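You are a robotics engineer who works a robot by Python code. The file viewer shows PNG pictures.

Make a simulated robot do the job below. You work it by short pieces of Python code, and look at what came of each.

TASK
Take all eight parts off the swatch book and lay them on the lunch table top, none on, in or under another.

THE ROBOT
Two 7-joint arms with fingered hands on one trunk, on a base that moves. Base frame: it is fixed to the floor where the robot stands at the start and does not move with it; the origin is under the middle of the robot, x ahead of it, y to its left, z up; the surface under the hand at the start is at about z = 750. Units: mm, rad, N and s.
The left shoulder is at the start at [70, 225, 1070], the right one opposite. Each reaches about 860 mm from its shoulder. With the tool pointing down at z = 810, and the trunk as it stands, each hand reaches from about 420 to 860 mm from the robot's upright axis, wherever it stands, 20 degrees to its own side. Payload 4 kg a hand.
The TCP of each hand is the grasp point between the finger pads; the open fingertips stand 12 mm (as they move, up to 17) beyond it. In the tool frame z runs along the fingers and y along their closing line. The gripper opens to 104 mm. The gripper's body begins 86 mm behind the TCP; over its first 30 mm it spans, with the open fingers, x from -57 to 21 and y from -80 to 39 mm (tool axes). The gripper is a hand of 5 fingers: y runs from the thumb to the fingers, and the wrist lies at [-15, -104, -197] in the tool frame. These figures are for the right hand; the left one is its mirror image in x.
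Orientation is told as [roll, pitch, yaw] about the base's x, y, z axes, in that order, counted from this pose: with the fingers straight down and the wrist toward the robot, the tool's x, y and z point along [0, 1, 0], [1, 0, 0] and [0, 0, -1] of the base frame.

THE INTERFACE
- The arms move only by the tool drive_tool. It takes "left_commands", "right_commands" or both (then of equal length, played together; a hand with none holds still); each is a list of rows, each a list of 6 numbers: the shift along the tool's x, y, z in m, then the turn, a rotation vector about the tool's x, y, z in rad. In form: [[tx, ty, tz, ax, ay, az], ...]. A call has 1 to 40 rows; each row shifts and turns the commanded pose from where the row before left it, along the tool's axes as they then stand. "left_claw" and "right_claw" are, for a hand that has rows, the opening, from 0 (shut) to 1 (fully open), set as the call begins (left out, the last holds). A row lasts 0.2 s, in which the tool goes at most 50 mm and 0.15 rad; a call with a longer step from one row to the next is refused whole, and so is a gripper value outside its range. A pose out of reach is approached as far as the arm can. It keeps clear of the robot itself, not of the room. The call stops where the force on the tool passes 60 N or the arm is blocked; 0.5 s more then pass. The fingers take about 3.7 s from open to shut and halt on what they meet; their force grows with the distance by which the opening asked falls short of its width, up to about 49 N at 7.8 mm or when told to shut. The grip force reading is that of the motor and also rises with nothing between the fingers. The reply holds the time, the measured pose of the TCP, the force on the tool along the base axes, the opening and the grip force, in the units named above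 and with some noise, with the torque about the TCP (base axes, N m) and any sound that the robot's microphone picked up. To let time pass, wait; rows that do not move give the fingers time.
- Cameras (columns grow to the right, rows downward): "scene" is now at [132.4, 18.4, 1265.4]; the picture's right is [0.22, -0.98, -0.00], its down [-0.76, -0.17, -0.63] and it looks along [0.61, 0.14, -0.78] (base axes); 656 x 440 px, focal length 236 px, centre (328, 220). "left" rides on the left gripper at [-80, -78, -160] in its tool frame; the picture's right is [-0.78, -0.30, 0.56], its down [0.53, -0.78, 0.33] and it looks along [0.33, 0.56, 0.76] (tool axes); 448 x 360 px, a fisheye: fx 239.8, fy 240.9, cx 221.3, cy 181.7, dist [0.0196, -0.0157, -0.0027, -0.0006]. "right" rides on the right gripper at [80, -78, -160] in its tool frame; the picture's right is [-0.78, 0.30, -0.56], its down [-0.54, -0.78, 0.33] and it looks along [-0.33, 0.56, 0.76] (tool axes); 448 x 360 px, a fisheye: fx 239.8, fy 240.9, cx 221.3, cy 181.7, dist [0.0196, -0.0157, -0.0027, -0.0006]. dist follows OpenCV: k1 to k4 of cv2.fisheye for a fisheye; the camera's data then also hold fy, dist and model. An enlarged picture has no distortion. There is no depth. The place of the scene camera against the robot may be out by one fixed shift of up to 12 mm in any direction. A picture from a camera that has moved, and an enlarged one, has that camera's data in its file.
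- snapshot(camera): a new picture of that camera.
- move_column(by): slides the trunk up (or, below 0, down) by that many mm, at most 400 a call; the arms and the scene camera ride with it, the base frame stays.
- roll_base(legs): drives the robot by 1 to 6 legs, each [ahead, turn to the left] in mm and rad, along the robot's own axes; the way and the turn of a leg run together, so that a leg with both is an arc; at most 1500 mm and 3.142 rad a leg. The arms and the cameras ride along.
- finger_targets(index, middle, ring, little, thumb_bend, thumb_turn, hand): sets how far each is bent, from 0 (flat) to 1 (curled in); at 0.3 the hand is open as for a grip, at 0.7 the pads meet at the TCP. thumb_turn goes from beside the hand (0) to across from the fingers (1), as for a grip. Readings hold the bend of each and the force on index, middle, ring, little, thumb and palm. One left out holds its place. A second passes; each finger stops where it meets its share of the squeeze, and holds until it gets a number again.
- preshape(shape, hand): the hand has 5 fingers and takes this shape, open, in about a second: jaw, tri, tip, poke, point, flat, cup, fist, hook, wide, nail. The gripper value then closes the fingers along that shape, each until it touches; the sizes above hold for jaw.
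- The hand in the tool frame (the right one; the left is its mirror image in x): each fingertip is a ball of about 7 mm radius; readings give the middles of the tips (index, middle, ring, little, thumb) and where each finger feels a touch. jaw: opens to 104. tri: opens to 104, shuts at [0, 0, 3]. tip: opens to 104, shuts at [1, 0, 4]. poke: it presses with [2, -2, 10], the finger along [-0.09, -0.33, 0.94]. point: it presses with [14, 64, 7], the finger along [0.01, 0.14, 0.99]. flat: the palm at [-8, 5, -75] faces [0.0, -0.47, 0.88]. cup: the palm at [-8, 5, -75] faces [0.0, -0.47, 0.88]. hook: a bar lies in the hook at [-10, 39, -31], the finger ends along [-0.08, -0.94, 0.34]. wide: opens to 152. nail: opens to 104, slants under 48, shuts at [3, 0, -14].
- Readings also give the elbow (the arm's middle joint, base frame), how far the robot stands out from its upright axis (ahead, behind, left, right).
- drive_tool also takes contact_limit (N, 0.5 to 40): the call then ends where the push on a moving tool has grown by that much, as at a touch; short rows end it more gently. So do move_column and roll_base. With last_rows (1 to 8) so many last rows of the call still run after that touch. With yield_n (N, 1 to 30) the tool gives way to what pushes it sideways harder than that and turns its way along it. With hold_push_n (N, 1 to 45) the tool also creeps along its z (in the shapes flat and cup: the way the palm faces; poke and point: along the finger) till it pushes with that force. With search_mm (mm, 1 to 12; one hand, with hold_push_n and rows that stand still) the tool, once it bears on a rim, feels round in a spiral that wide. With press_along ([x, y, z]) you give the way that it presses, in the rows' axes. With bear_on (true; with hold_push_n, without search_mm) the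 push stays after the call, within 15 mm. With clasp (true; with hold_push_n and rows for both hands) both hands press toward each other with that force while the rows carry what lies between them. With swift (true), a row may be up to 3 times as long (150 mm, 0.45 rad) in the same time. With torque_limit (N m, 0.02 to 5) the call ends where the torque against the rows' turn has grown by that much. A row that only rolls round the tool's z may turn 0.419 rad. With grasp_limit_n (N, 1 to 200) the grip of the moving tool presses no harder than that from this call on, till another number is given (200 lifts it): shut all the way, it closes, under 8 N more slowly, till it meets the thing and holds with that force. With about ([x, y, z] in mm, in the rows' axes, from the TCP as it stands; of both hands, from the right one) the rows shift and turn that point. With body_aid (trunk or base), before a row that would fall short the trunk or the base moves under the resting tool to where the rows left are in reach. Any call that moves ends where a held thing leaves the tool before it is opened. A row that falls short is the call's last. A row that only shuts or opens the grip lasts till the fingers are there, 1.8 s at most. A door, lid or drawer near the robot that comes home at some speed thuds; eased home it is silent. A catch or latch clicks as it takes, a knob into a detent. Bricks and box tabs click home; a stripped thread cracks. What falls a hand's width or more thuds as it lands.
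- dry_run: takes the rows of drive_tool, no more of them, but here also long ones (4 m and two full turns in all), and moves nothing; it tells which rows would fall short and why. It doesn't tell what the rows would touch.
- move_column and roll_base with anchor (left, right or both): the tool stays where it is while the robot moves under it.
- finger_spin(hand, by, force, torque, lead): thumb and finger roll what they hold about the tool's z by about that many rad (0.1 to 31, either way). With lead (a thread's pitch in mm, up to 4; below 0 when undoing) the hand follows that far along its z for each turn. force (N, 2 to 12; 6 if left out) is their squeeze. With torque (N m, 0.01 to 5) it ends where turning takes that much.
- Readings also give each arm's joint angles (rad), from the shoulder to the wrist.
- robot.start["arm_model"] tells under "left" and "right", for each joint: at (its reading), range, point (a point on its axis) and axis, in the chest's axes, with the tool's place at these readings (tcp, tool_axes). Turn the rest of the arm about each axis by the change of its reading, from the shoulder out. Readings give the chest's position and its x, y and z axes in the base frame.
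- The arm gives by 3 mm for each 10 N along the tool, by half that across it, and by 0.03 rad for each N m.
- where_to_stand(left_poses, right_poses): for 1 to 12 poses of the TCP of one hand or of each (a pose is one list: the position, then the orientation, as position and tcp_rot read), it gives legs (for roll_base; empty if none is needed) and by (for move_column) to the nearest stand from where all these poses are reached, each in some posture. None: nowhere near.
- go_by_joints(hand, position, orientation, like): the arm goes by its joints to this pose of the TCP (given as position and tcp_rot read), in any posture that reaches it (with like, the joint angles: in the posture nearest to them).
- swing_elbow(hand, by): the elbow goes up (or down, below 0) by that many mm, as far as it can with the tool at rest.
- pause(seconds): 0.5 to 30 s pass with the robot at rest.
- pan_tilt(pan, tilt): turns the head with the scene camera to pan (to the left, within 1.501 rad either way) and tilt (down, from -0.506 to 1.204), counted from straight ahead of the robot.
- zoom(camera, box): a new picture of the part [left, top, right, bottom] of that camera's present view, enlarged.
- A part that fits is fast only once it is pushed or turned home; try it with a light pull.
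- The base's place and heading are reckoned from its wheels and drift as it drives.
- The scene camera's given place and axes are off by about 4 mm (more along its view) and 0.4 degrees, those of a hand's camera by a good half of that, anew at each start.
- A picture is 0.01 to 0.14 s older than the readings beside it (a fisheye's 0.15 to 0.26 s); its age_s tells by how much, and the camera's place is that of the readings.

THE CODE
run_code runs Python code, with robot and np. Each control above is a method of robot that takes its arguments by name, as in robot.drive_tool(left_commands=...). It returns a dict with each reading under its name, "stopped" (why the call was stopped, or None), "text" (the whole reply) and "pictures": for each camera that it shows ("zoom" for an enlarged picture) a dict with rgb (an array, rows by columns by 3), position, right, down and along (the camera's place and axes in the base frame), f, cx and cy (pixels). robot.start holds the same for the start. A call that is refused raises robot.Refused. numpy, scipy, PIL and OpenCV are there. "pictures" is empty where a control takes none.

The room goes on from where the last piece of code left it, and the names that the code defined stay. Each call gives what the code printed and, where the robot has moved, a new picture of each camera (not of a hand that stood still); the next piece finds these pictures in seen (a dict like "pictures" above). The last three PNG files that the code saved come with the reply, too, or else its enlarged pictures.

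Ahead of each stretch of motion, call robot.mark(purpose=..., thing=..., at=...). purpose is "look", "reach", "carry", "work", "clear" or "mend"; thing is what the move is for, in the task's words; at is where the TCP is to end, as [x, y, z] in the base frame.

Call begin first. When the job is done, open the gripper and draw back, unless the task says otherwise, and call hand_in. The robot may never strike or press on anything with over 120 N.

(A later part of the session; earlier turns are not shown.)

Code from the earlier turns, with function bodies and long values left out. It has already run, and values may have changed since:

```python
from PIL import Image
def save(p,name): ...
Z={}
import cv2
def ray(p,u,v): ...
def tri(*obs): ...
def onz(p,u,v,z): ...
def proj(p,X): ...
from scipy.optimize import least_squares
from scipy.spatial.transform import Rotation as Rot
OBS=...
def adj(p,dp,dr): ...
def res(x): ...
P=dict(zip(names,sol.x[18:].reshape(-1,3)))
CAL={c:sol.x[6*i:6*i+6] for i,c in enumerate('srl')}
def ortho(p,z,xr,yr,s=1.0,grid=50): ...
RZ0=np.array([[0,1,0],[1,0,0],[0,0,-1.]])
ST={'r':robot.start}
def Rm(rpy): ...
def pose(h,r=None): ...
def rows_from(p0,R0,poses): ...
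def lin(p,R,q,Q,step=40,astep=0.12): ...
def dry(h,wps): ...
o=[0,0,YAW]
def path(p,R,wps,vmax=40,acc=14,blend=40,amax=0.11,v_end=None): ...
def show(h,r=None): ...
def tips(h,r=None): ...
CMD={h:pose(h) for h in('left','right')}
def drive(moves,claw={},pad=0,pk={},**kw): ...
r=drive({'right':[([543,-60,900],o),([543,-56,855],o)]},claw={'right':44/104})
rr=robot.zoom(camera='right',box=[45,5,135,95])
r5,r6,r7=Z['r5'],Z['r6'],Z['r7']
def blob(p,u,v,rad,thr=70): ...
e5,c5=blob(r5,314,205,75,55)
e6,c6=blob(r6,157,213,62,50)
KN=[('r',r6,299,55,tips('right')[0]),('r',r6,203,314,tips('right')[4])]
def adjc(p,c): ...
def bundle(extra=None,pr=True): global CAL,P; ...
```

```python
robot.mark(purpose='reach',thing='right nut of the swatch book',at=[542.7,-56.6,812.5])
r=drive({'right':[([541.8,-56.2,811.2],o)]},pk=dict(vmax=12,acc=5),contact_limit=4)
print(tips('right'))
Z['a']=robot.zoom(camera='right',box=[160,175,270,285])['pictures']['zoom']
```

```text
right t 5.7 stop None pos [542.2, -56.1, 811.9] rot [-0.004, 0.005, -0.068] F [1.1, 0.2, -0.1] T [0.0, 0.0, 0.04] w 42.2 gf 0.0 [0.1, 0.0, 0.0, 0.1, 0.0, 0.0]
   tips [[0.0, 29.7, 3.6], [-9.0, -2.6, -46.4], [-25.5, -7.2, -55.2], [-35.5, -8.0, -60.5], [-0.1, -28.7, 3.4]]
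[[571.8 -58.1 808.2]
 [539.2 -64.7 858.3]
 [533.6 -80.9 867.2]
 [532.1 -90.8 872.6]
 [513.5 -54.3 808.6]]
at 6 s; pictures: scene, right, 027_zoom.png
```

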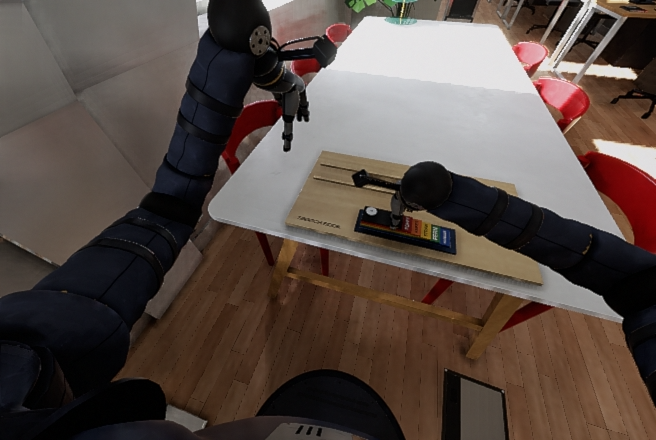

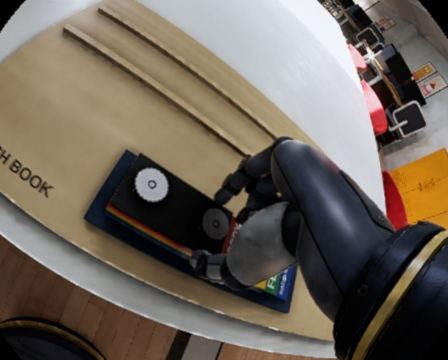

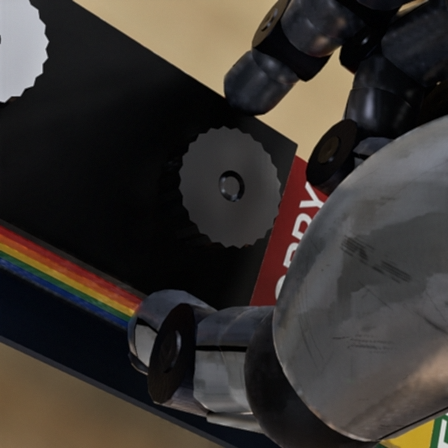

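```python
Z['n0']=robot.zoom(camera='right',box=[190,198,240,248])['pictures']['zoom']
robot.mark(purpose='work',thing='right nut of the swatch book',at=[542.5,-56.4,814])
r=robot.finger_spin(hand='right',by=-6.28,lead=-1.5,force=6);ST['r']=r;show('right');print(r['text'][:400],'...',r['text'][-500:])
Z['n1']=robot.zoom(camera='right',box=[190,198,240,248])['pictures']['zoom']
Z['a']=robot.zoom(camera='scene',box=[355,190,425,237])['pictures']['zoom']
```

```text
right t 35.0 stop None pos [543.5, -55.6, 814.0] rot [-0.007, -0.003, -0.065] F [-0.1, 0.1, -0.4] T [-0.05, -0.01, -0.02] w 35.7 gf 0.0 [0.0, 0.0, 0.0, 0.0, 0.1, 0.1]
   tips [[0.0, 26.3, 3.9], [-8.2, -4.4, -48.1], [-25.4, -7.6, -55.8], [-36.8, -8.0, -62.6], [0.7, -26.2, 2.2]]
time_s: 35.0
left_position: [579.9, 191.9, 984.7]
left_tcp_rot: [0.001, -0.001, -0.001]
left_ft_force: [-0.2, -0.4, 1.0]
left_mean force: [-0.06, -0.25, -0.11]
left_wrist_torque: [-0.01, 0.01, -0.03]
left_grip_width: 103.6
left_finger_force: 0.1
left_shape: jaw
left_bend: [0.3, 0.3, 0.3, 0.3, 0.3, 0.97]
left_finger forces: [0.0, 0.1, 0.1, 0.1, 0.0, 0.0]
left_fingertips: [[-6.0, 57.9, 3.3], [10.8,  ...  3.9], [-8.2, -4.4, -48.1], [-25.4, -7.6, -55.8], [-36.8, -8.0, -62.6], [0.7, -26.2, 2.2]]
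right_joint angles: [1.819, 0.408, -2.051, 1.895, -2.171, 1.18, -1.382]
right_elbow: [375.9, -340.2, 1138.3]
trunk travel left (down, up): [-565.0, 375.0]
robot x, y, heading: [1.8, -1.0, -0.001]
stands out: [656.0, 270.0, 425.0, 412.0]
chest position: [-0.3, -0.1, 1069.9]
chest axes: [[1.0, 0.0, -0.0002], [0.0, 1.0, 0.0], [0.0002, 0.0, 1.0]]
head pan, tilt: [0.222, 0.894]
fingers rolled: -6.283
strokes: 3
at 35 s; pictures: scene, right, 029_zoom.png, 031_zoom.png, 032_zoom.png
```

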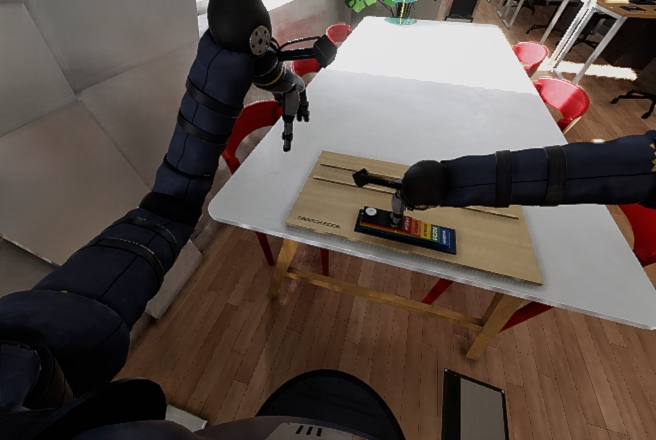

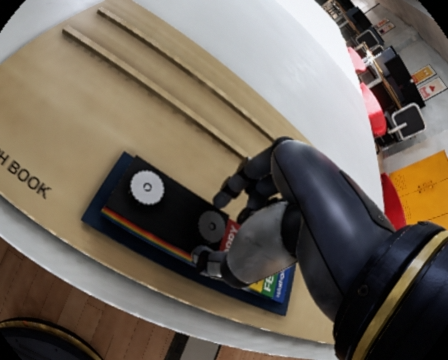

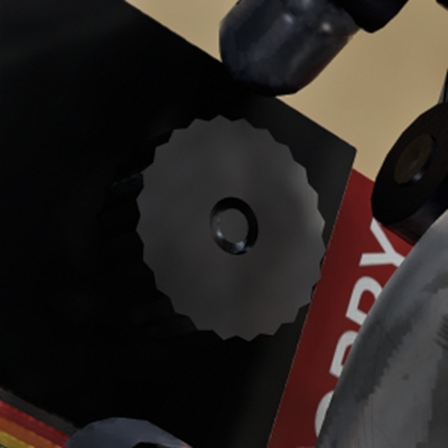

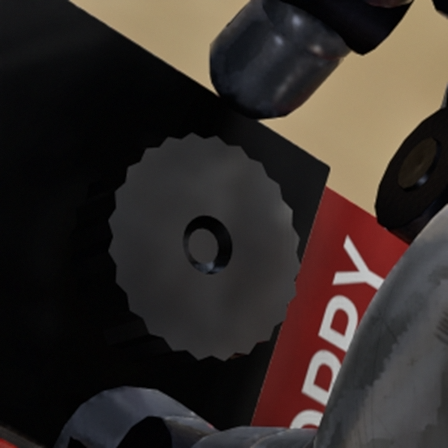

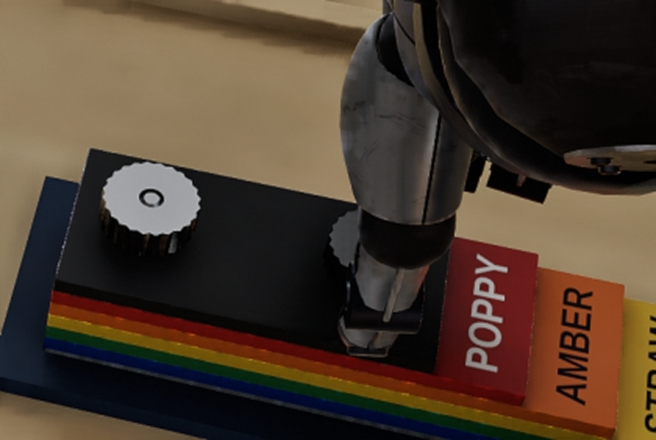

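```python
ims=[]
for k in('n0','n1'):
    q=adjc(Z[k],CAL['r']);im=ortho(q,812.8,(523,573),(-82,-38),12,grid=0)
    ims.append(np.clip((im/255.)**0.5*1.5*255,0,255).astype(np.uint8))
    g=cv2.GaussianBlur(im.astype(np.float32).min(2),(0,0),1.5)
    m=(g>22).astype(np.uint8);yy,xx=np.mgrid[:m.shape[0],:m.shape[1]];m[(xx-225)**2+(yy-362)**2>185**2]=0
    cs,_=cv2.findContours(m,cv2.RETR_EXTERNAL,cv2.CHAIN_APPROX_NONE);c=max(cs,key=cv2.contourArea);e=cv2.fitEllipse(c)
    print(k,573-e[0][1]/12,-38-e[0][0]/12,np.array(e[1])/12)
print(onz(adjc(Z['n0'],CAL['r']),357,149,800.5),onz(adjc(Z['n1'],CAL['r']),330,167,800.5))
print(onz(adjc(Z['n0'],CAL['r']),231,225,812.8),onz(adjc(Z['n1'],CAL['r']),203,244,812.8))
Image.fromarray(np.hstack(ims)).save('o1.png')
print(r['text'])
```

```text
n0 545.1649398803711 -56.47798411051433 [25.8590978  27.85255178]
n1 543.8744252522787 -56.269377390543625 [25.63820394 30.87662506]
[569.41460294 -77.36876909 800.5       ] [567.87620822 -75.08754214 800.5       ]
[545.41932077 -55.26174794 812.8       ] [544.09668919 -53.41485707 812.8       ]
time_s: 35.0
left_position: [579.9, 191.9, 984.7]
left_tcp_rot: [0.001, -0.001, -0.001]
left_ft_force: [-0.2, -0.4, 1.0]
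left_mean force: [-0.06, -0.25, -0.11]
left_wrist_torque: [-0.01, 0.01, -0.03]
left_grip_width: 103.6
left_finger_force: 0.1
left_shape: jaw
left_bend: [0.3, 0.3, 0.3, 0.3, 0.3, 0.97]
left_finger forces: [0.0, 0.1, 0.1, 0.1, 0.0, 0.0]
left_fingertips: [[-6.0, 57.9, 3.3], [10.8, 59.1, 3.9], [28.5, 60.4, 0.2], [42.8, 56.5, -18.5], [-0.2, -59.1, 2.3]]
left_joint angles: [1.072, 0.417, -0.443, 1.834, 0.597, -2.009, 0.564]
left_elbow: [347.1, 348.3, 937.7]
right_position: [543.5, -55.6, 814.0]
right_tcp_rot: [-0.007, -0.003, -0.065]
right_ft_force: [-0.1, 0.1, -0.4]
right_mean force: [0.52, 0.09, -0.28]
right_wrist_torque: [-0.05, -0.01, -0.02]
right_grip_width: 35.7
right_finger_force: 0.0
right_shape: tip
right_bend: [0.55, 0.93, 0.96, 0.97, 0.56, 1.0]
right_finger forces: [0.0, 0.0, 0.0, 0.0, 0.1, 0.1]
right_fingertips: [[0.0, 26.3, 3.9], [-8.2, -4.4, -48.1], [-25.4, -7.6, -55.8], [-36.8, -8.0, -62.6], [0.7, -26.2, 2.2]]
right_joint angles: [1.819, 0.408, -2.051, 1.895, -2.171, 1.18, -1.382]
right_elbow: [375.9, -340.2, 1138.3]
trunk travel left (down, up): [-565.0, 375.0]
robot x, y, heading: [1.8, -1.0, -0.001]
stands out: [656.0, 270.0, 425.0, 412.0]
chest position: [-0.3, -0.1, 1069.9]
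chest axes: [[1.0, 0.0, -0.0002], [0.0, 1.0, 0.0], [0.0002, 0.0, 1.0]]
head pan, tilt: [0.222, 0.894]
fingers rolled: -6.283
strokes: 3
at 35 s; pictures: o1.png
```

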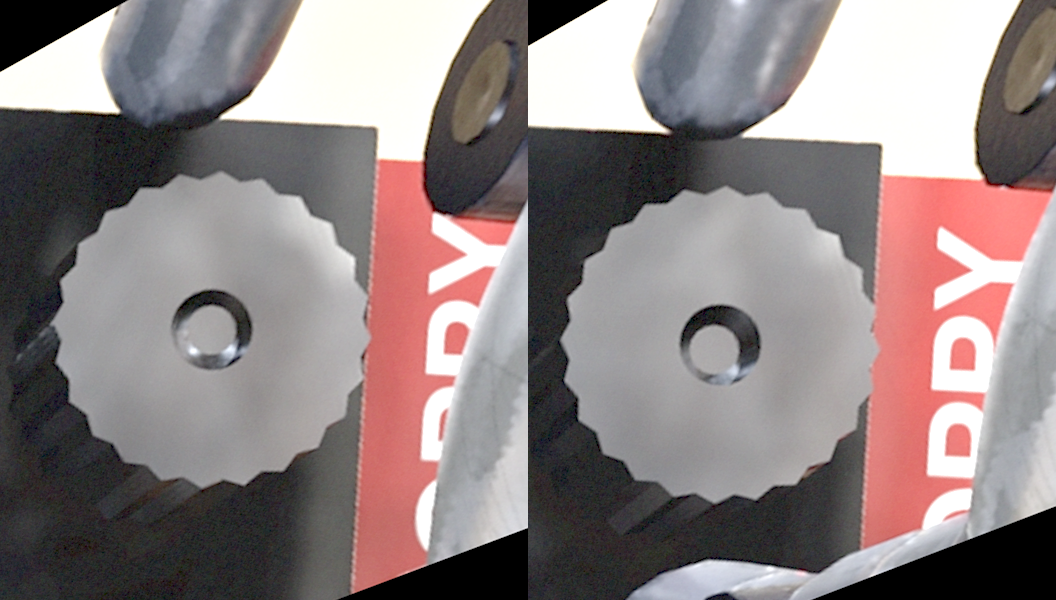

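```python
import time
t0=time.time()
def tail(r):print(r['text'][r['text'].find('head pan'):], '| head:', r['text'][:r['text'].find('time_s')])
r=robot.finger_spin(hand='right',by=-18.85,lead=-0.8,force=6);ST['r']=r;show('right');tail(r)
print(time.time()-t0)
Z['n2']=robot.zoom(camera='right',box=[185,198,240,253])['pictures']['zoom']
Z['a']=robot.zoom(camera='scene',box=[355,190,425,237])['pictures']['zoom']
```

```text
right t 99.9 stop None pos [543.4, -55.8, 818.7] rot [-0.027, -0.004, 0.472] F [0.2, 0.2, 0.6] T [-0.02, 0.02, -0.04] w 25.7 gf 0.0 [0.0, 0.0, 0.0, 0.0, 0.1, 0.1]
   tips [[-0.3, 22.8, 5.3], [-8.4, -3.6, -51.1], [-25.4, -5.3, -57.5], [-36.5, -7.9, -64.0], [-0.6, -21.7, 2.3]]
head pan, tilt: [0.222, 0.894]
fingers rolled: -16.232
strokes: 6 | head: 
52.74921417236328
at 100 s; pictures: scene, right, 035_zoom.png, 036_zoom.png
```

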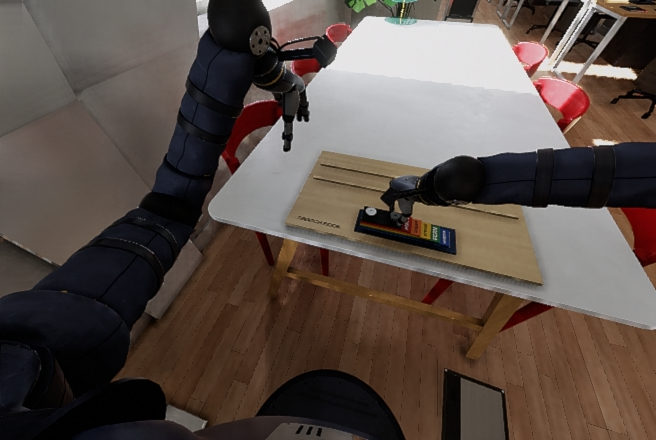

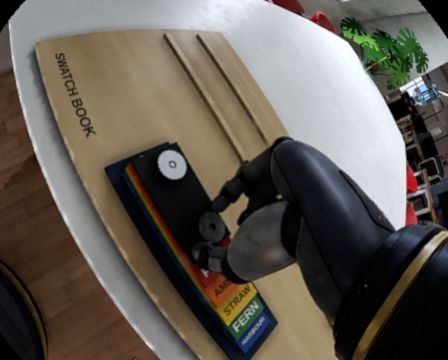

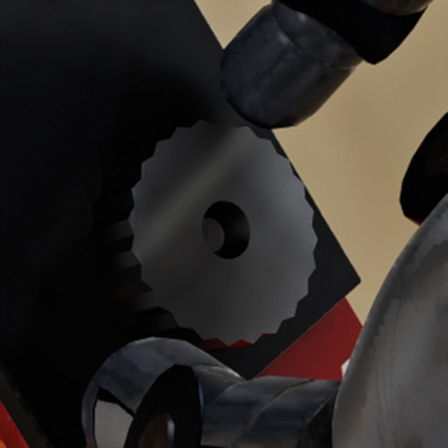

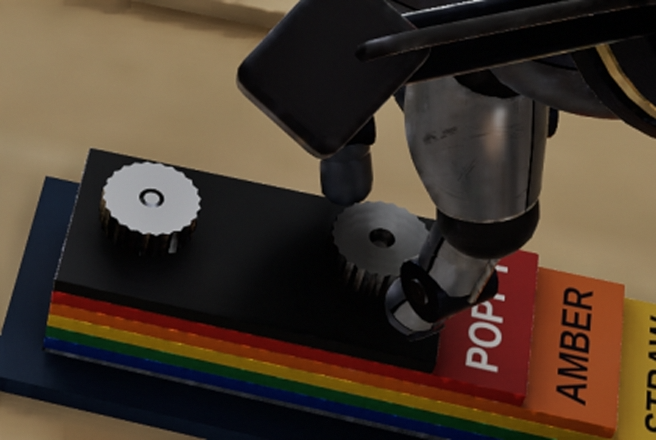

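```python
print(r['text'][r['text'].find('right_position'):])
q=adjc(Z['n2'],CAL['r'])
for z in(815,816.2,817.5):print(onz(q,225,231,z))
print(onz(q,361,281,800.5),tips('right'))
for i,(u,v) in((0,(268,78)),(4,(143,398))):print(proj(q,tips('right')[i]),u,v)
qs=adjc(Z['a'],CAL['s']);print(onz(qs,151,197,812.5),[onz(qs,382,237,z) for z in(815,816,817)])
```

```text
right_position: [543.4, -55.8, 818.7]
right_tcp_rot: [-0.027, -0.004, 0.472]
right_ft_force: [0.2, 0.2, 0.6]
right_mean force: [0.12, 0.07, -0.27]
right_wrist_torque: [-0.02, 0.02, -0.04]
right_grip_width: 25.7
right_finger_force: 0.0
right_shape: tip
right_bend: [0.58, 0.95, 0.97, 0.98, 0.6, 1.0]
right_finger forces: [0.0, 0.0, 0.0, 0.0, 0.1, 0.1]
right_fingertips: [[-0.3, 22.8, 5.3], [-8.4, -3.6, -51.1], [-25.4, -5.3, -57.5], [-36.5, -7.9, -64.0], [-0.6, -21.7, 2.3]]
right_joint angles: [1.873, 0.524, -2.119, 1.906, -2.135, 0.782, -1.92]
right_elbow: [351.6, -375.4, 1143.7]
trunk travel left (down, up): [-565.0, 375.0]
robot x, y, heading: [1.8, -1.0, -0.001]
stands out: [656.0, 270.0, 425.0, 450.0]
chest position: [-0.3, -0.1, 1069.9]
chest axes: [[1.0, 0.0, -0.0002], [0.0, 1.0, 0.0], [0.0002, 0.0, 1.0]]
head pan, tilt: [0.222, 0.894]
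fingers rolled: -16.232
strokes: 6
[545.54170956 -56.30127513 815.        ]
[544.7319762  -55.99227766 816.2       ]
[543.85476506 -55.65753039 817.5       ]
[569.26207612 -77.78695626 800.5       ] [[563.9 -45.8 813.5]
 [543.2 -63.8 870. ]
 [549.3 -79.5 876.8]
 [551.9 -90.5 883.6]
 [524.4 -66.3 816.3]]
[[264.88123558  80.54071632]] 268 78
[[159.79752553 414.53513113]] 143 398
[545.44965971   4.16291944 812.5       ] [array([543.36303141, -56.1736845 , 815.        ]), array([542.45929485, -55.99427317, 816.        ]), array([541.55555828, -55.81486184, 817.        ])]
at 100 s; pictures: none, as the robot has not moved
```

```python
CMD['right']=pose('right')
r=drive({'right':[([543.6,-56.0,815.6],[0,0,0.472])]},claw={'right':33/104})
r=robot.finger_spin(hand='right',by=-18.85,lead=-0.8,force=6);ST['r']=r;show('right');tail(r)
Z['n3']=robot.zoom(camera='right',box=[185,198,240,253])['pictures']['zoom']
Z['a']=robot.zoom(camera='scene',box=[355,190,425,237])['pictures']['zoom']
```

```text
right t 100.7 stop None pos [544.3, -55.7, 815.4] rot [-0.001, -0.003, 0.471] F [-0.5, 0.5, -0.5] T [-0.02, -0.01, -0.01] w 29.0 gf 0.0 [0.0, 0.0, 0.0, 0.0, 0.0, 0.0]
   tips [[0.1, 24.3, 5.2], [-8.3, -3.9, -48.6], [-25.1, -7.1, -55.2], [-36.0, -8.4, -62.0], [0.3, -24.6, 3.0]]
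right t 127.9 stop it has come off its thread and is still held pos [545.0, -55.4, 820.2] rot [-0.005, -0.008, 0.47] F [-0.6, -0.8, -0.3] T [0.0, 0.0, -0.03] w 24.1 gf 5.8 [4.5, 0.1, 0.0, 0.0, 4.5, 0.0]
   tips [[-0.1, 16.8, 3.5], [-8.3, -1.9, -58.4], [-23.9, -4.7, -65.2], [-37.3, -5.5, -71.2], [0.2, -18.7, 3.2]]
head pan, tilt: [0.222, 0.894]
fingers rolled: -6.283
strokes: 3
stopped: it has come off its thread and is still held | head:
at 128 s; pictures: scene, 040_zoom.png, 041_zoom.png
```

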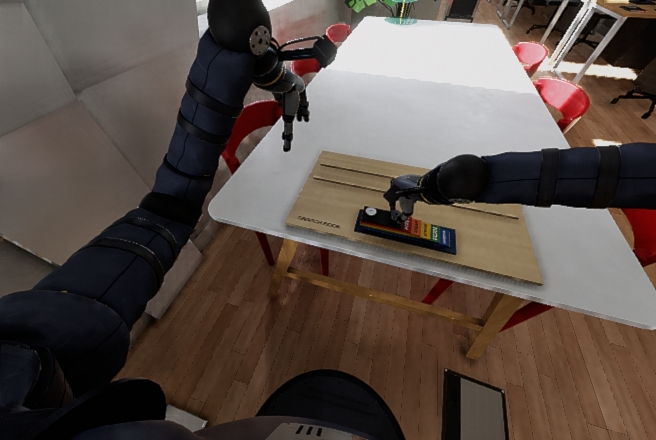

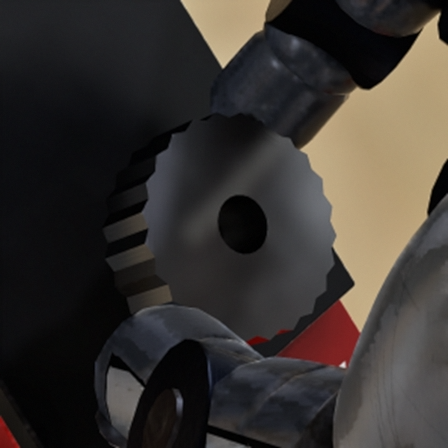

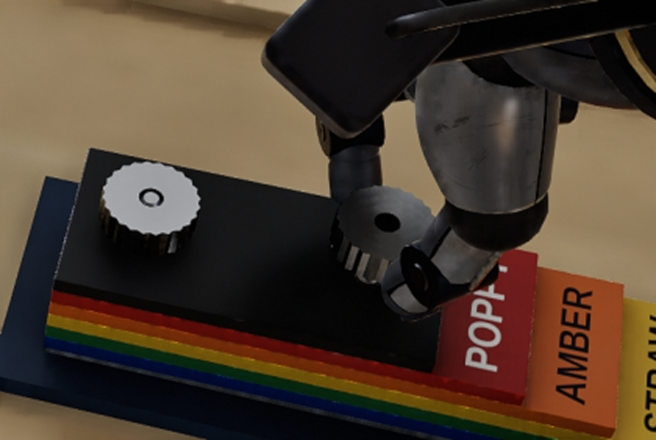

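```python
CMD['right']=pose('right')
print(dry('right',[([545,-55.4,850],[0,0,0.47]),([480,-440,830],[0,0,-0.3]),([480,-440,760],[0,0,-0.3])]))
robot.mark(purpose='carry',thing='right nut of the swatch book',at=[480,-440,762])
r=drive({'right':[([545,-55.4,836],[-0.005,-0.008,0.47])]},pk=dict(vmax=8,acc=4),contact_limit=5)
Z['a']=robot.zoom(camera='scene',box=[355,185,425,232])['pictures']['zoom']
Z['b']=robot.zoom(camera='right',box=[165,185,255,275])['pictures']['zoom']
```

```text
every row is in reach
right fingertips at the last pose, as now bent (base frame): [[496.0, -445.0, 757.0], [476.0, -447.0, 820.0], [468.0, -463.0, 826.0], [463.0, -474.0, 832.0], [462.0, -435.0, 759.0]]
right t 129.3 stop None pos [543.9, -55.6, 837.2] rot [-0.005, -0.008, 0.47] F [-0.1, -0.2, -2.1] T [0.02, 0.01, 0.03] w 32.0 gf 48.8 [29.6, 0.1, 0.0, 0.0, 29.7, 0.0]
   tips [[-1.9, 33.6, 2.3], [-8.4, -3.1, -57.4], [-24.8, -4.6, -64.8], [-36.8, -4.9, -69.5], [3.8, 2.6, -4.7]]
at 129 s; pictures: scene, right, 045_zoom.png, 046_zoom.png
```

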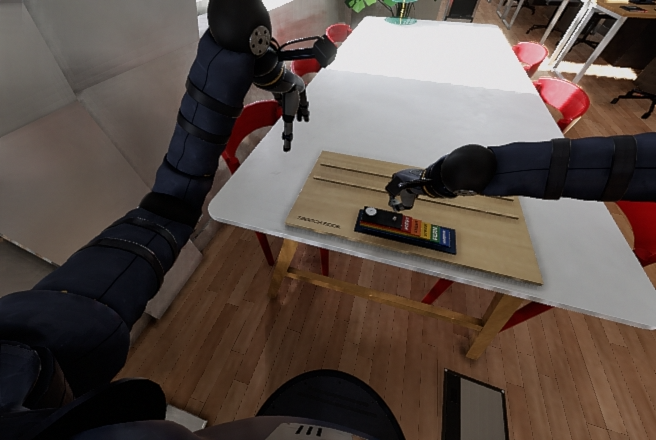

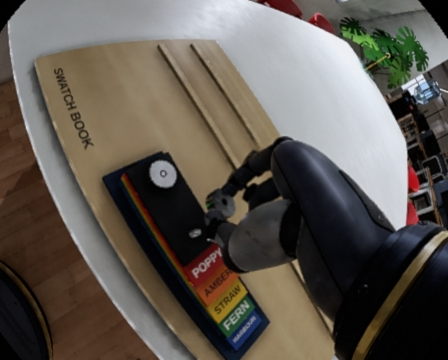

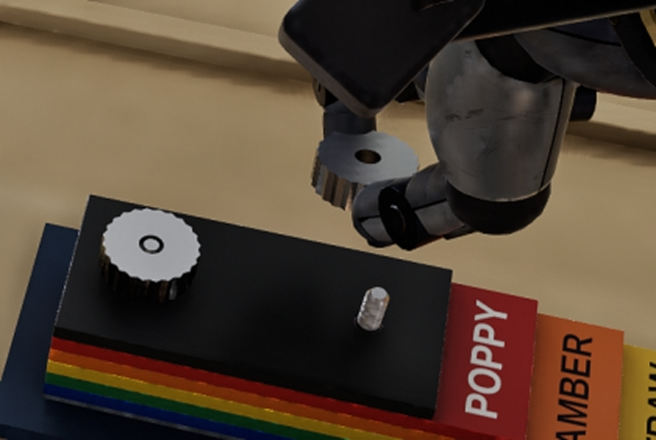

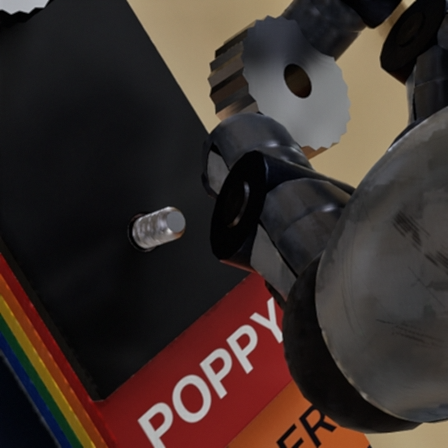

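```python
print(tips('right'))
print(robot.dry_run(right_commands=[[0]*6])['text'])
Z['b']=robot.zoom(camera='right',box=[190,170,260,240])['pictures']['zoom']
Z['c']=robot.zoom(camera='left',box=[398,120,448,190])['pictures']['zoom']
Z['a']=robot.zoom(camera='scene',box=[375,185,420,215])['pictures']['zoom']
```

```text
[[574.7 -42.1 835.2]
 [544.4 -64.4 894.6]
 [550.4 -79.7 902.1]
 [555.5 -90.6 906.8]
 [544.5 -51.  841.9]]
every row is in reach
right fingertips at the last pose, as now bent (base frame): [[575.0, -42.0, 835.0], [545.0, -65.0, 895.0], [551.0, -80.0, 902.0], [556.0, -91.0, 907.0], [545.0, -51.0, 841.0]]
at 129 s; pictures: scene, 049_zoom.png, 050_zoom.png, 051_zoom.png
```

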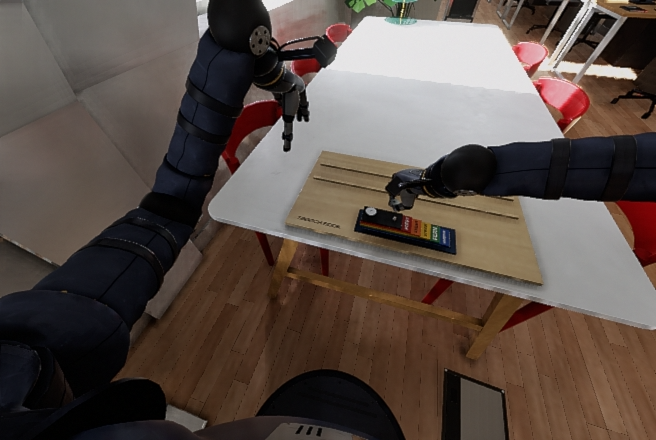

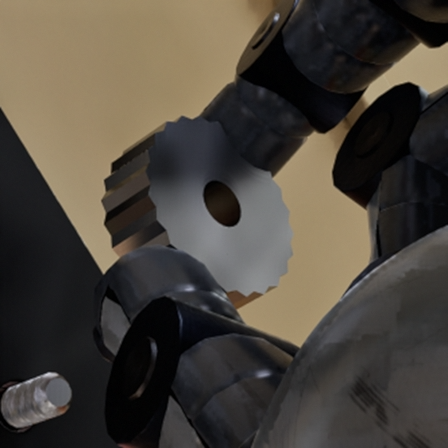

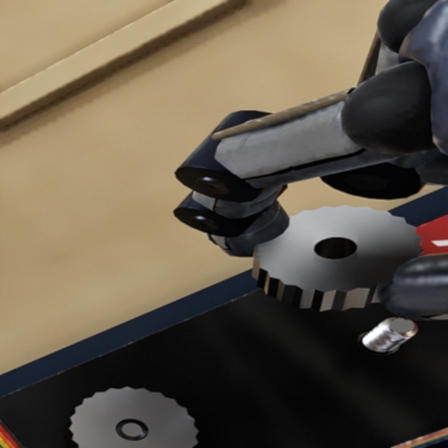

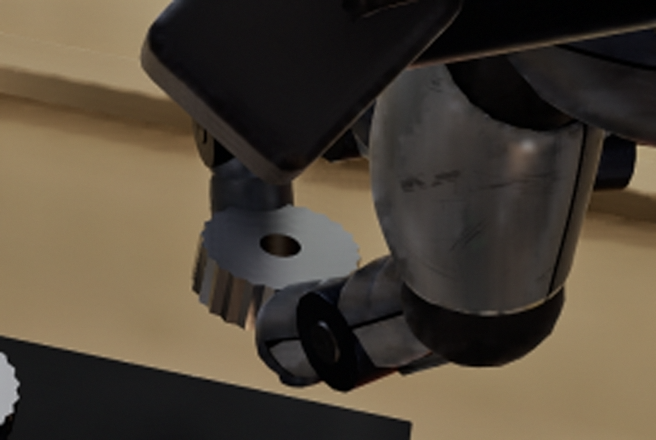

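```python
qr,ql,qs=adjc(Z['b'],CAL['r']),adjc(Z['c'],CAL['l']),adjc(Z['a'],CAL['s'])
C,e=tri((qr,222,203),(ql,335,248),(qs,280,245));print(C,e)
rim=[(qr,(222,203),[(185,116),(150,165),(160,225),(255,296),(292,245),(270,177)]),(ql,(335,248),[(254,250),(290,213),(340,206),(400,213),(421,240),(370,288),(320,290),(272,279)]),(qs,(280,245),[(202,232),(230,207),(280,205),(340,228),(360,258),(270,287),(225,267)])]
def f(x):
    n=np.array([x[0],x[1],1]);n/=np.linalg.norm(n);out=[]
    for q,c,pts in rim:
        o_,d=ray(q,*c);Cc=o_+d*((C-o_)@d)
        for u,v in pts:
            o_,d=ray(q,u,v);X=o_+d*((Cc-o_)@n)/(d@n);out.append(np.linalg.norm(X-Cc)-12.8)
    return out
s=least_squares(f,[0.2,-0.3]);n=np.r_[s.x,1];n/=np.linalg.norm(n);print(n,np.degrees(np.arccos(n[2])),np.abs(s.fun).max())
p,R=pose('right');nt=R.T@n;ct=R.T@(C-p);print(nt,ct)
```

```text
[560.3 -44.5 844.3] [1.1, 0.3, 1.0]
[0.22789069 0.03920531 0.9728971 ] 13.369995802103015 0.7757894573718094
[-0.07310898  0.22871168 -0.9707451 ] [ 2.43432928 19.70492833 -6.95484295]
at 129 s; pictures: none, as the robot has not moved
```

```python
def rpy(R):return Rot.from_matrix(R@RZ0.T).as_euler('xyz')
Rb=Rm([0,0,-0.3]);nb=Rb@nt;ax=np.cross(nb,[0,0,1]);Rp=Rot.from_rotvec(ax/np.linalg.norm(ax)*np.arccos(nb[2])).as_matrix()@Rb
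op=rpy(Rp);pp=np.array([482,-442,762])-Rp@ct;print(op,pp)
d=dry('right',[([540,-90,865],[0,0,0.4]),(pp+[0,0,70],op),(pp,op)]);print(d)
if 'every row' in d:
    robot.mark(purpose='reach',thing='left nut of the swatch book',at=[546,3.3,845])
    r=robot.preshape(shape='tip',hand='left');ST['r']=r;show('right')
    robot.mark(purpose='carry',thing='right nut of the swatch book',at=[float(a) for a in pp.round()])
    # right leaves first, left follows a moment later
    pr,Rr=CMD['right'];pl,Rl=CMD['left']
    A=path(pr,Rr,[([540,-90,862],[0,0,0.4]),(pp+[0,10,75],op),(pp+[0,0,14],op)]);B=path(pl,Rl,[([546,6,890],o),([546,3.3,840],o)],vmax=30)
    ra,rb=rows_from(pr,Rr,A),rows_from(pl,Rl,B);print(len(ra),len(rb))
    rb=[[0.]*6]*5+rb;n=max(len(ra),len(rb));ra+=[[0.]*6]*(n-len(ra));rb+=[[0.]*6]*(n-len(rb))
    r=robot.drive_tool(left_commands=rb,right_commands=ra,left_claw=42/104);ST['r']=r;show('right');show('left')
    CMD['right']=A[-1];CMD['left']=B[-1]
```

```text
[-0.07517033 -0.23075408 -0.29128433] [ 464.25759395 -439.76009435  750.91984431]
every row is in reach
right fingertips at the last pose, as now bent (base frame): [[497.0, -451.0, 756.0], [448.0, -440.0, 807.0], [441.0, -454.0, 814.0], [436.0, -464.0, 820.0], [468.0, -436.0, 755.0]]
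right t 130.2 stop None pos [544.0, -55.6, 837.1] rot [-0.005, -0.008, 0.47] F [0.0, 0.0, 0.0] T [0.04, 0.03, -0.02] w 31.8 gf 48.9 [30.4, 0.0, 0.0, 0.0, 30.4, 0.0]
   tips [[-0.7, 34.6, 0.5], [-9.5, -2.2, -58.9], [-24.8, -4.6, -64.8], [-36.8, -4.9, -69.5], [-1.8, 1.2, -2.1]]
14 11
right t 133.8 stop None pos [463.7, -440.1, 766.4] rot [-0.071, -0.232, -0.285] F [-0.8, 0.4, -0.8] T [0.04, -0.01, 0.01] w 31.3 gf 49.1 [27.0, 0.1, 0.0, 0.1, 27.2, 0.0]
   tips [[-0.4, 30.2, 1.5], [-9.5, -2.2, -58.9], [-24.8, -4.6, -64.8], [-36.8, -4.9, -69.5], [0.6, -1.8, -1.9]]
left t 133.8 stop None pos [547.6, 2.2, 841.6] rot [-0.004, 0.0, -0.061] F [-0.1, 0.3, -0.4] T [0.02, -0.02, -0.02] w 41.3 gf 0.1 [0.0, 0.1, 0.0, 0.1, 0.0, 0.1]
   tips [[0.3, 28.1, 3.9], [9.7, -4.5, -46.6], [24.8, -6.9, -54.8], [36.8, -9.0, -62.4], [0.1, -28.9, 2.6]]
at 134 s; pictures: scene, right, left
```

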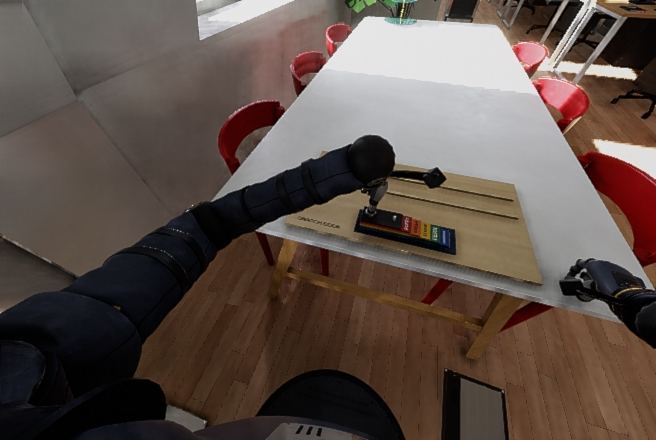

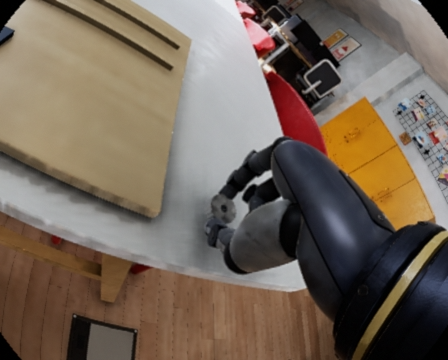

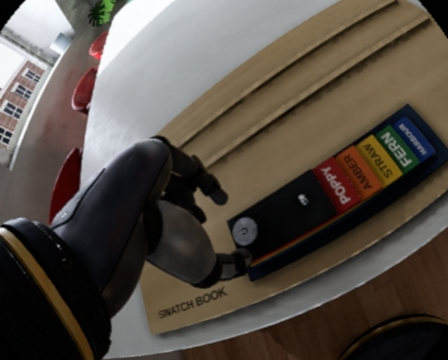

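```python
r=drive({'right':[(pp+[0,0,-4],op)]},pk=dict(vmax=2.5,acc=3),contact_limit=3,grasp_limit_n=15)
print(tips('right'))
Z['b']=robot.zoom(camera='right',box=[185,170,265,250])['pictures']['zoom']
Z['a']=robot.zoom(camera='scene',box=[545,245,620,295])['pictures']['zoom']
```

```text
right t 135.0 stop stopped in row 1 (right hand): the force on the tool changed by as much as was asked; the commanded pose now lies on the row's line, as far along as the tool got pos [462.9, -440.8, 767.7] rot [-0.073, -0.232, -0.285] F [-0.5, -1.1, 3.0] T [-0.02, 0.08, 0.08] w 20.2 gf 18.5 [18.2, 0.0, 0.0, 0.1, 21.8, 0.0]
   tips [[2.2, 12.3, 1.5], [-9.3, -1.6, -59.5], [-25.4, -4.3, -66.0], [-37.3, -5.4, -72.3], [-4.9, -21.2, 2.9]]
[[ 475.3 -442.3  768.9]
 [ 446.8 -441.2  825.7]
 [ 438.2 -454.9  832.6]
 [ 432.4 -465.1  839.3]
 [ 442.2 -440.1  760.4]]
at 135 s; pictures: scene, right, 058_zoom.png, 059_zoom.png
```

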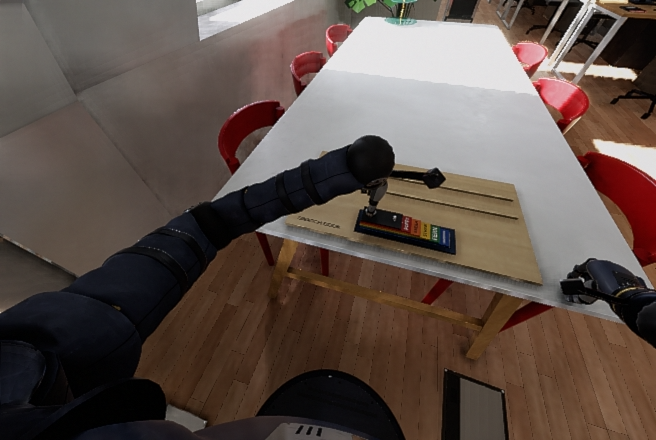

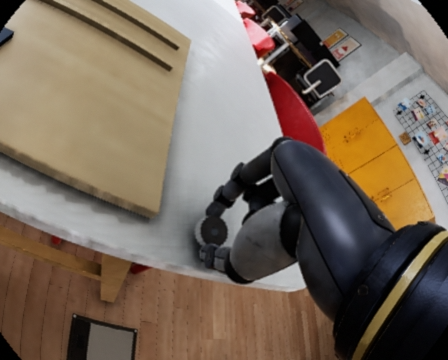

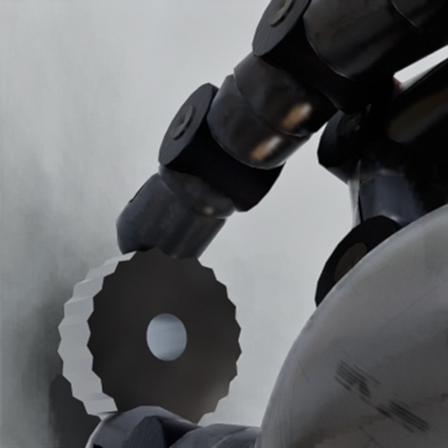

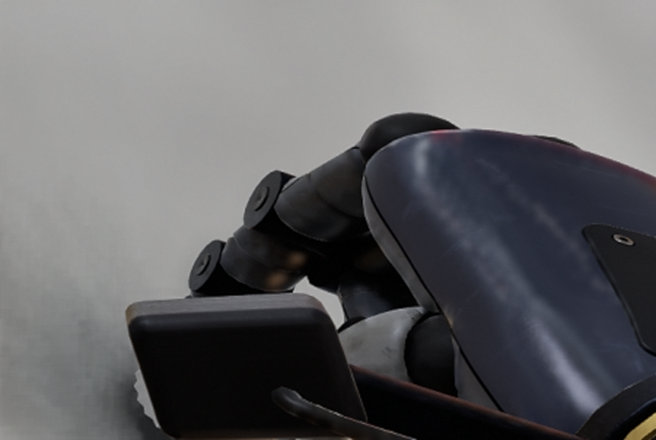

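```python
print(robot.dry_run(right_commands=[[0]*6])['text'])
robot.mark(purpose='carry',thing='right nut of the swatch book',at=[488,-442,762])
r=drive({'right':[([470,-441,774],[-0.05,-0.16,-0.29]),([488,-442,772],[0,0,-0.29])]},pk=dict(vmax=25,acc=10,amax=0.08))
print(tips('right'))
Z['b']=robot.zoom(camera='right',box=[175,185,255,265])['pictures']['zoom']
```

```text
every row is in reach
right fingertips at the last pose, as now bent (base frame): [[476.0, -442.0, 767.0], [448.0, -441.0, 824.0], [439.0, -456.0, 831.0], [434.0, -465.0, 837.0], [443.0, -440.0, 759.0]]
right t 136.7 stop None pos [488.8, -441.4, 770.4] rot [0.003, 0.0, -0.287] F [0.3, 0.1, 0.3] T [-0.02, 0.03, -0.02] w 20.1 gf 15.3 [14.0, 0.0, 0.0, 0.0, 14.0, 0.0]
   tips [[1.3, 12.9, 2.9], [-9.3, -1.6, -59.5], [-25.4, -4.3, -66.0], [-37.3, -5.4, -72.3], [2.2, -20.6, 2.9]]
[[ 501.5 -443.8  767.5]
 [ 484.6 -450.   829.9]
 [ 477.4 -464.7  836.3]
 [ 473.  -475.9  842.6]
 [ 469.7 -433.5  767.5]]
at 137 s; pictures: scene, right, 063_zoom.png
```

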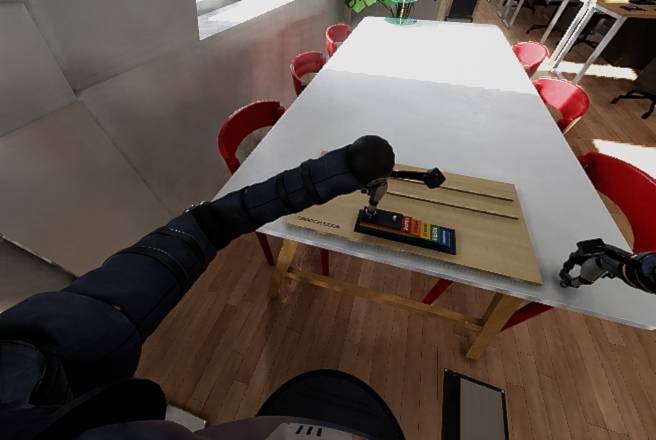

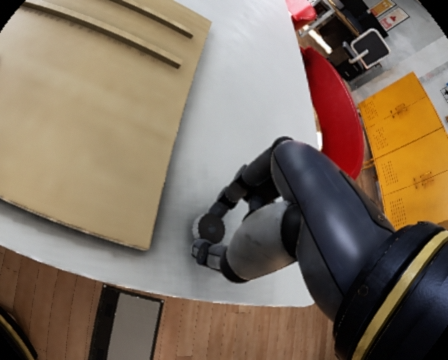

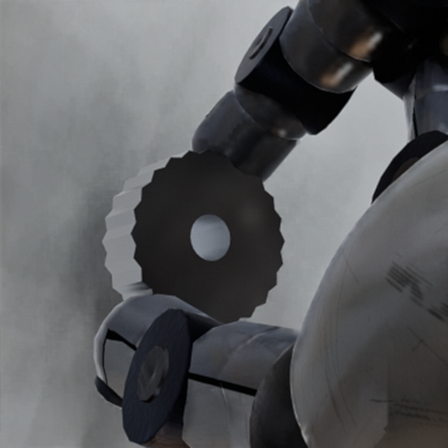

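```python
r=drive({'right':[([488,-442,757],[0,0,-0.29])]},pk=dict(vmax=2,acc=3),contact_limit=4)
print(tips('right'))
Z['b']=robot.zoom(camera='right',box=[175,185,255,265])['pictures']['zoom']
Z['a']=robot.zoom(camera='scene',box=[540,250,615,300])['pictures']['zoom']
```

```text
right t 138.7 stop stopped in row 7 (right hand): the force on the tool changed by as much as was asked; the commanded pose now lies on the row's line, as far along as the tool got pos [489.7, -442.9, 762.6] rot [0.001, -0.001, -0.29] F [-0.1, -0.6, 0.6] T [0.01, 0.01, 0.02] w 19.8 gf 15.0 [13.8, 0.1, 0.0, 0.1, 15.1, 0.1]
   tips [[1.3, 12.9, 2.9], [-9.3, -1.6, -59.5], [-25.4, -4.3, -66.0], [-37.3, -5.4, -72.3], [-0.4, -21.6, 3.0]]
[[ 502.4 -445.3  759.7]
 [ 485.4 -451.4  822.1]
 [ 478.2 -466.1  828.6]
 [ 473.8 -477.1  834.9]
 [ 468.9 -437.1  759.6]]
at 139 s; pictures: scene, right, 066_zoom.png, 067_zoom.png
```

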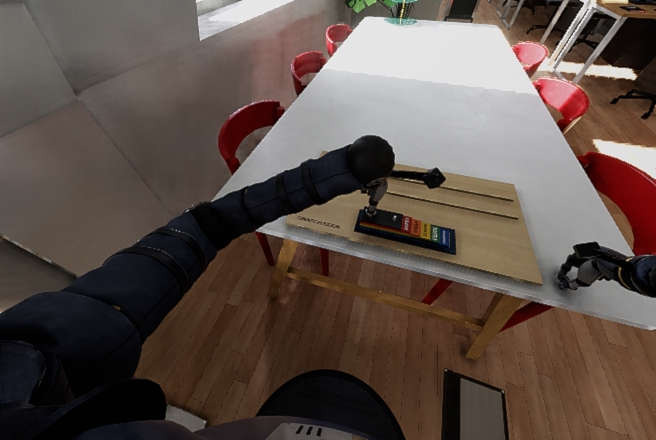

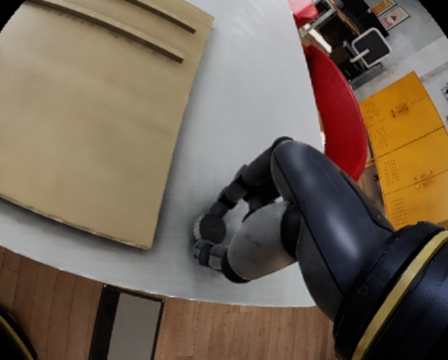

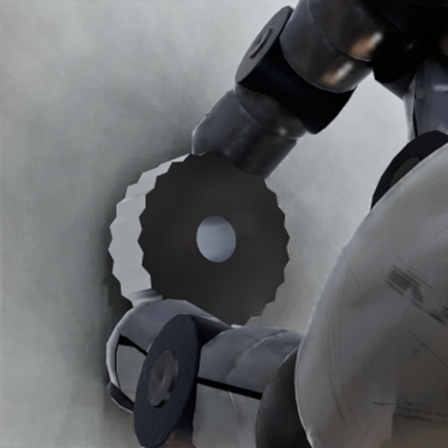

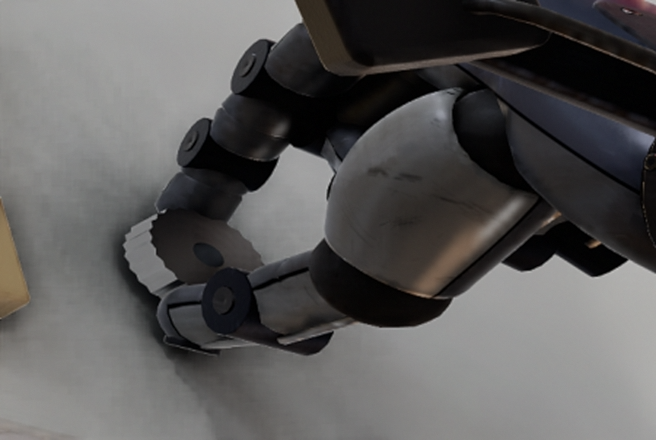

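```python
robot.mark(purpose='clear',thing='right nut of the swatch book',at=[520,-400,870])
r=drive({'right':[]},claw={'right':46/104},pad=3)
r=drive({'right':[([489,-442,820],[0,0,-0.29]),([520,-400,870],o)]},claw={'right':66/104})
Z['a']=robot.zoom(camera='scene',box=[530,250,605,300])['pictures']['zoom']
Z['l3']=robot.zoom(camera='left',box=[195,175,295,285])['pictures']['zoom']
Z['l4']=robot.zoom(camera='left',box=[280,145,375,240])['pictures']['zoom']
show('left');print(tips('left'),proj(adjc(Z['l3'],CAL['l']),tips('left')))
```

```text
right t 140.2 stop None pos [489.9, -443.0, 762.3] rot [0.001, -0.002, -0.29] F [-0.1, 0.0, -0.3] T [0.01, -0.01, -0.03] w 47.8 gf 0.0 [0.4, 0.0, 0.0, 0.1, 0.1, 0.1]
   tips [[0.8, 31.4, 4.5], [-9.2, -4.1, -47.3], [-25.1, -7.0, -56.4], [-37.2, -7.9, -62.1], [-0.1, -30.7, 2.6]]
right t 141.8 stop None pos [519.4, -398.0, 869.0] rot [0.0, -0.005, -0.072] F [-0.2, 0.3, 0.4] T [-0.01, 0.03, -0.04] w 64.4 gf 0.0 [0.1, 0.1, 0.0, 0.0, 0.0, 0.1]
   tips [[0.0, 40.0, 4.1], [-9.2, -4.1, -47.3], [-25.1, -7.0, -56.4], [-37.2, -7.9, -62.1], [-0.7, -41.4, 2.9]]
left t 141.8 stop None pos [546.2, 2.7, 841.2] rot [-0.004, 0.0, -0.061] F [-1.0, -0.1, 0.0] T [-0.01, -0.01, 0.01] w 41.3 gf 0.0 [0.0, 0.0, 0.0, 0.1, 0.1, 0.1]
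   tips [[0.3, 28.1, 3.9], [9.7, -4.5, -46.6], [24.8, -6.9, -54.8], [36.8, -9.0, -62.4], [0.1, -28.9, 2.6]]
[[574.3   1.3 837.3]
 [542.3  12.8 887.8]
 [540.8  28.1 895.9]
 [539.5  40.2 903.5]
 [517.4   4.6 838.6]] [[ 114.97208497   81.69844995]
 [ -35.63690362  179.17611877]
 [-129.18045023  223.58392747]
 [-211.14543165  259.39042407]
 [ 194.49218241  314.31772768]]
at 142 s; pictures: scene, right, 071_zoom.png, 072_zoom.png, 073_zoom.png
```

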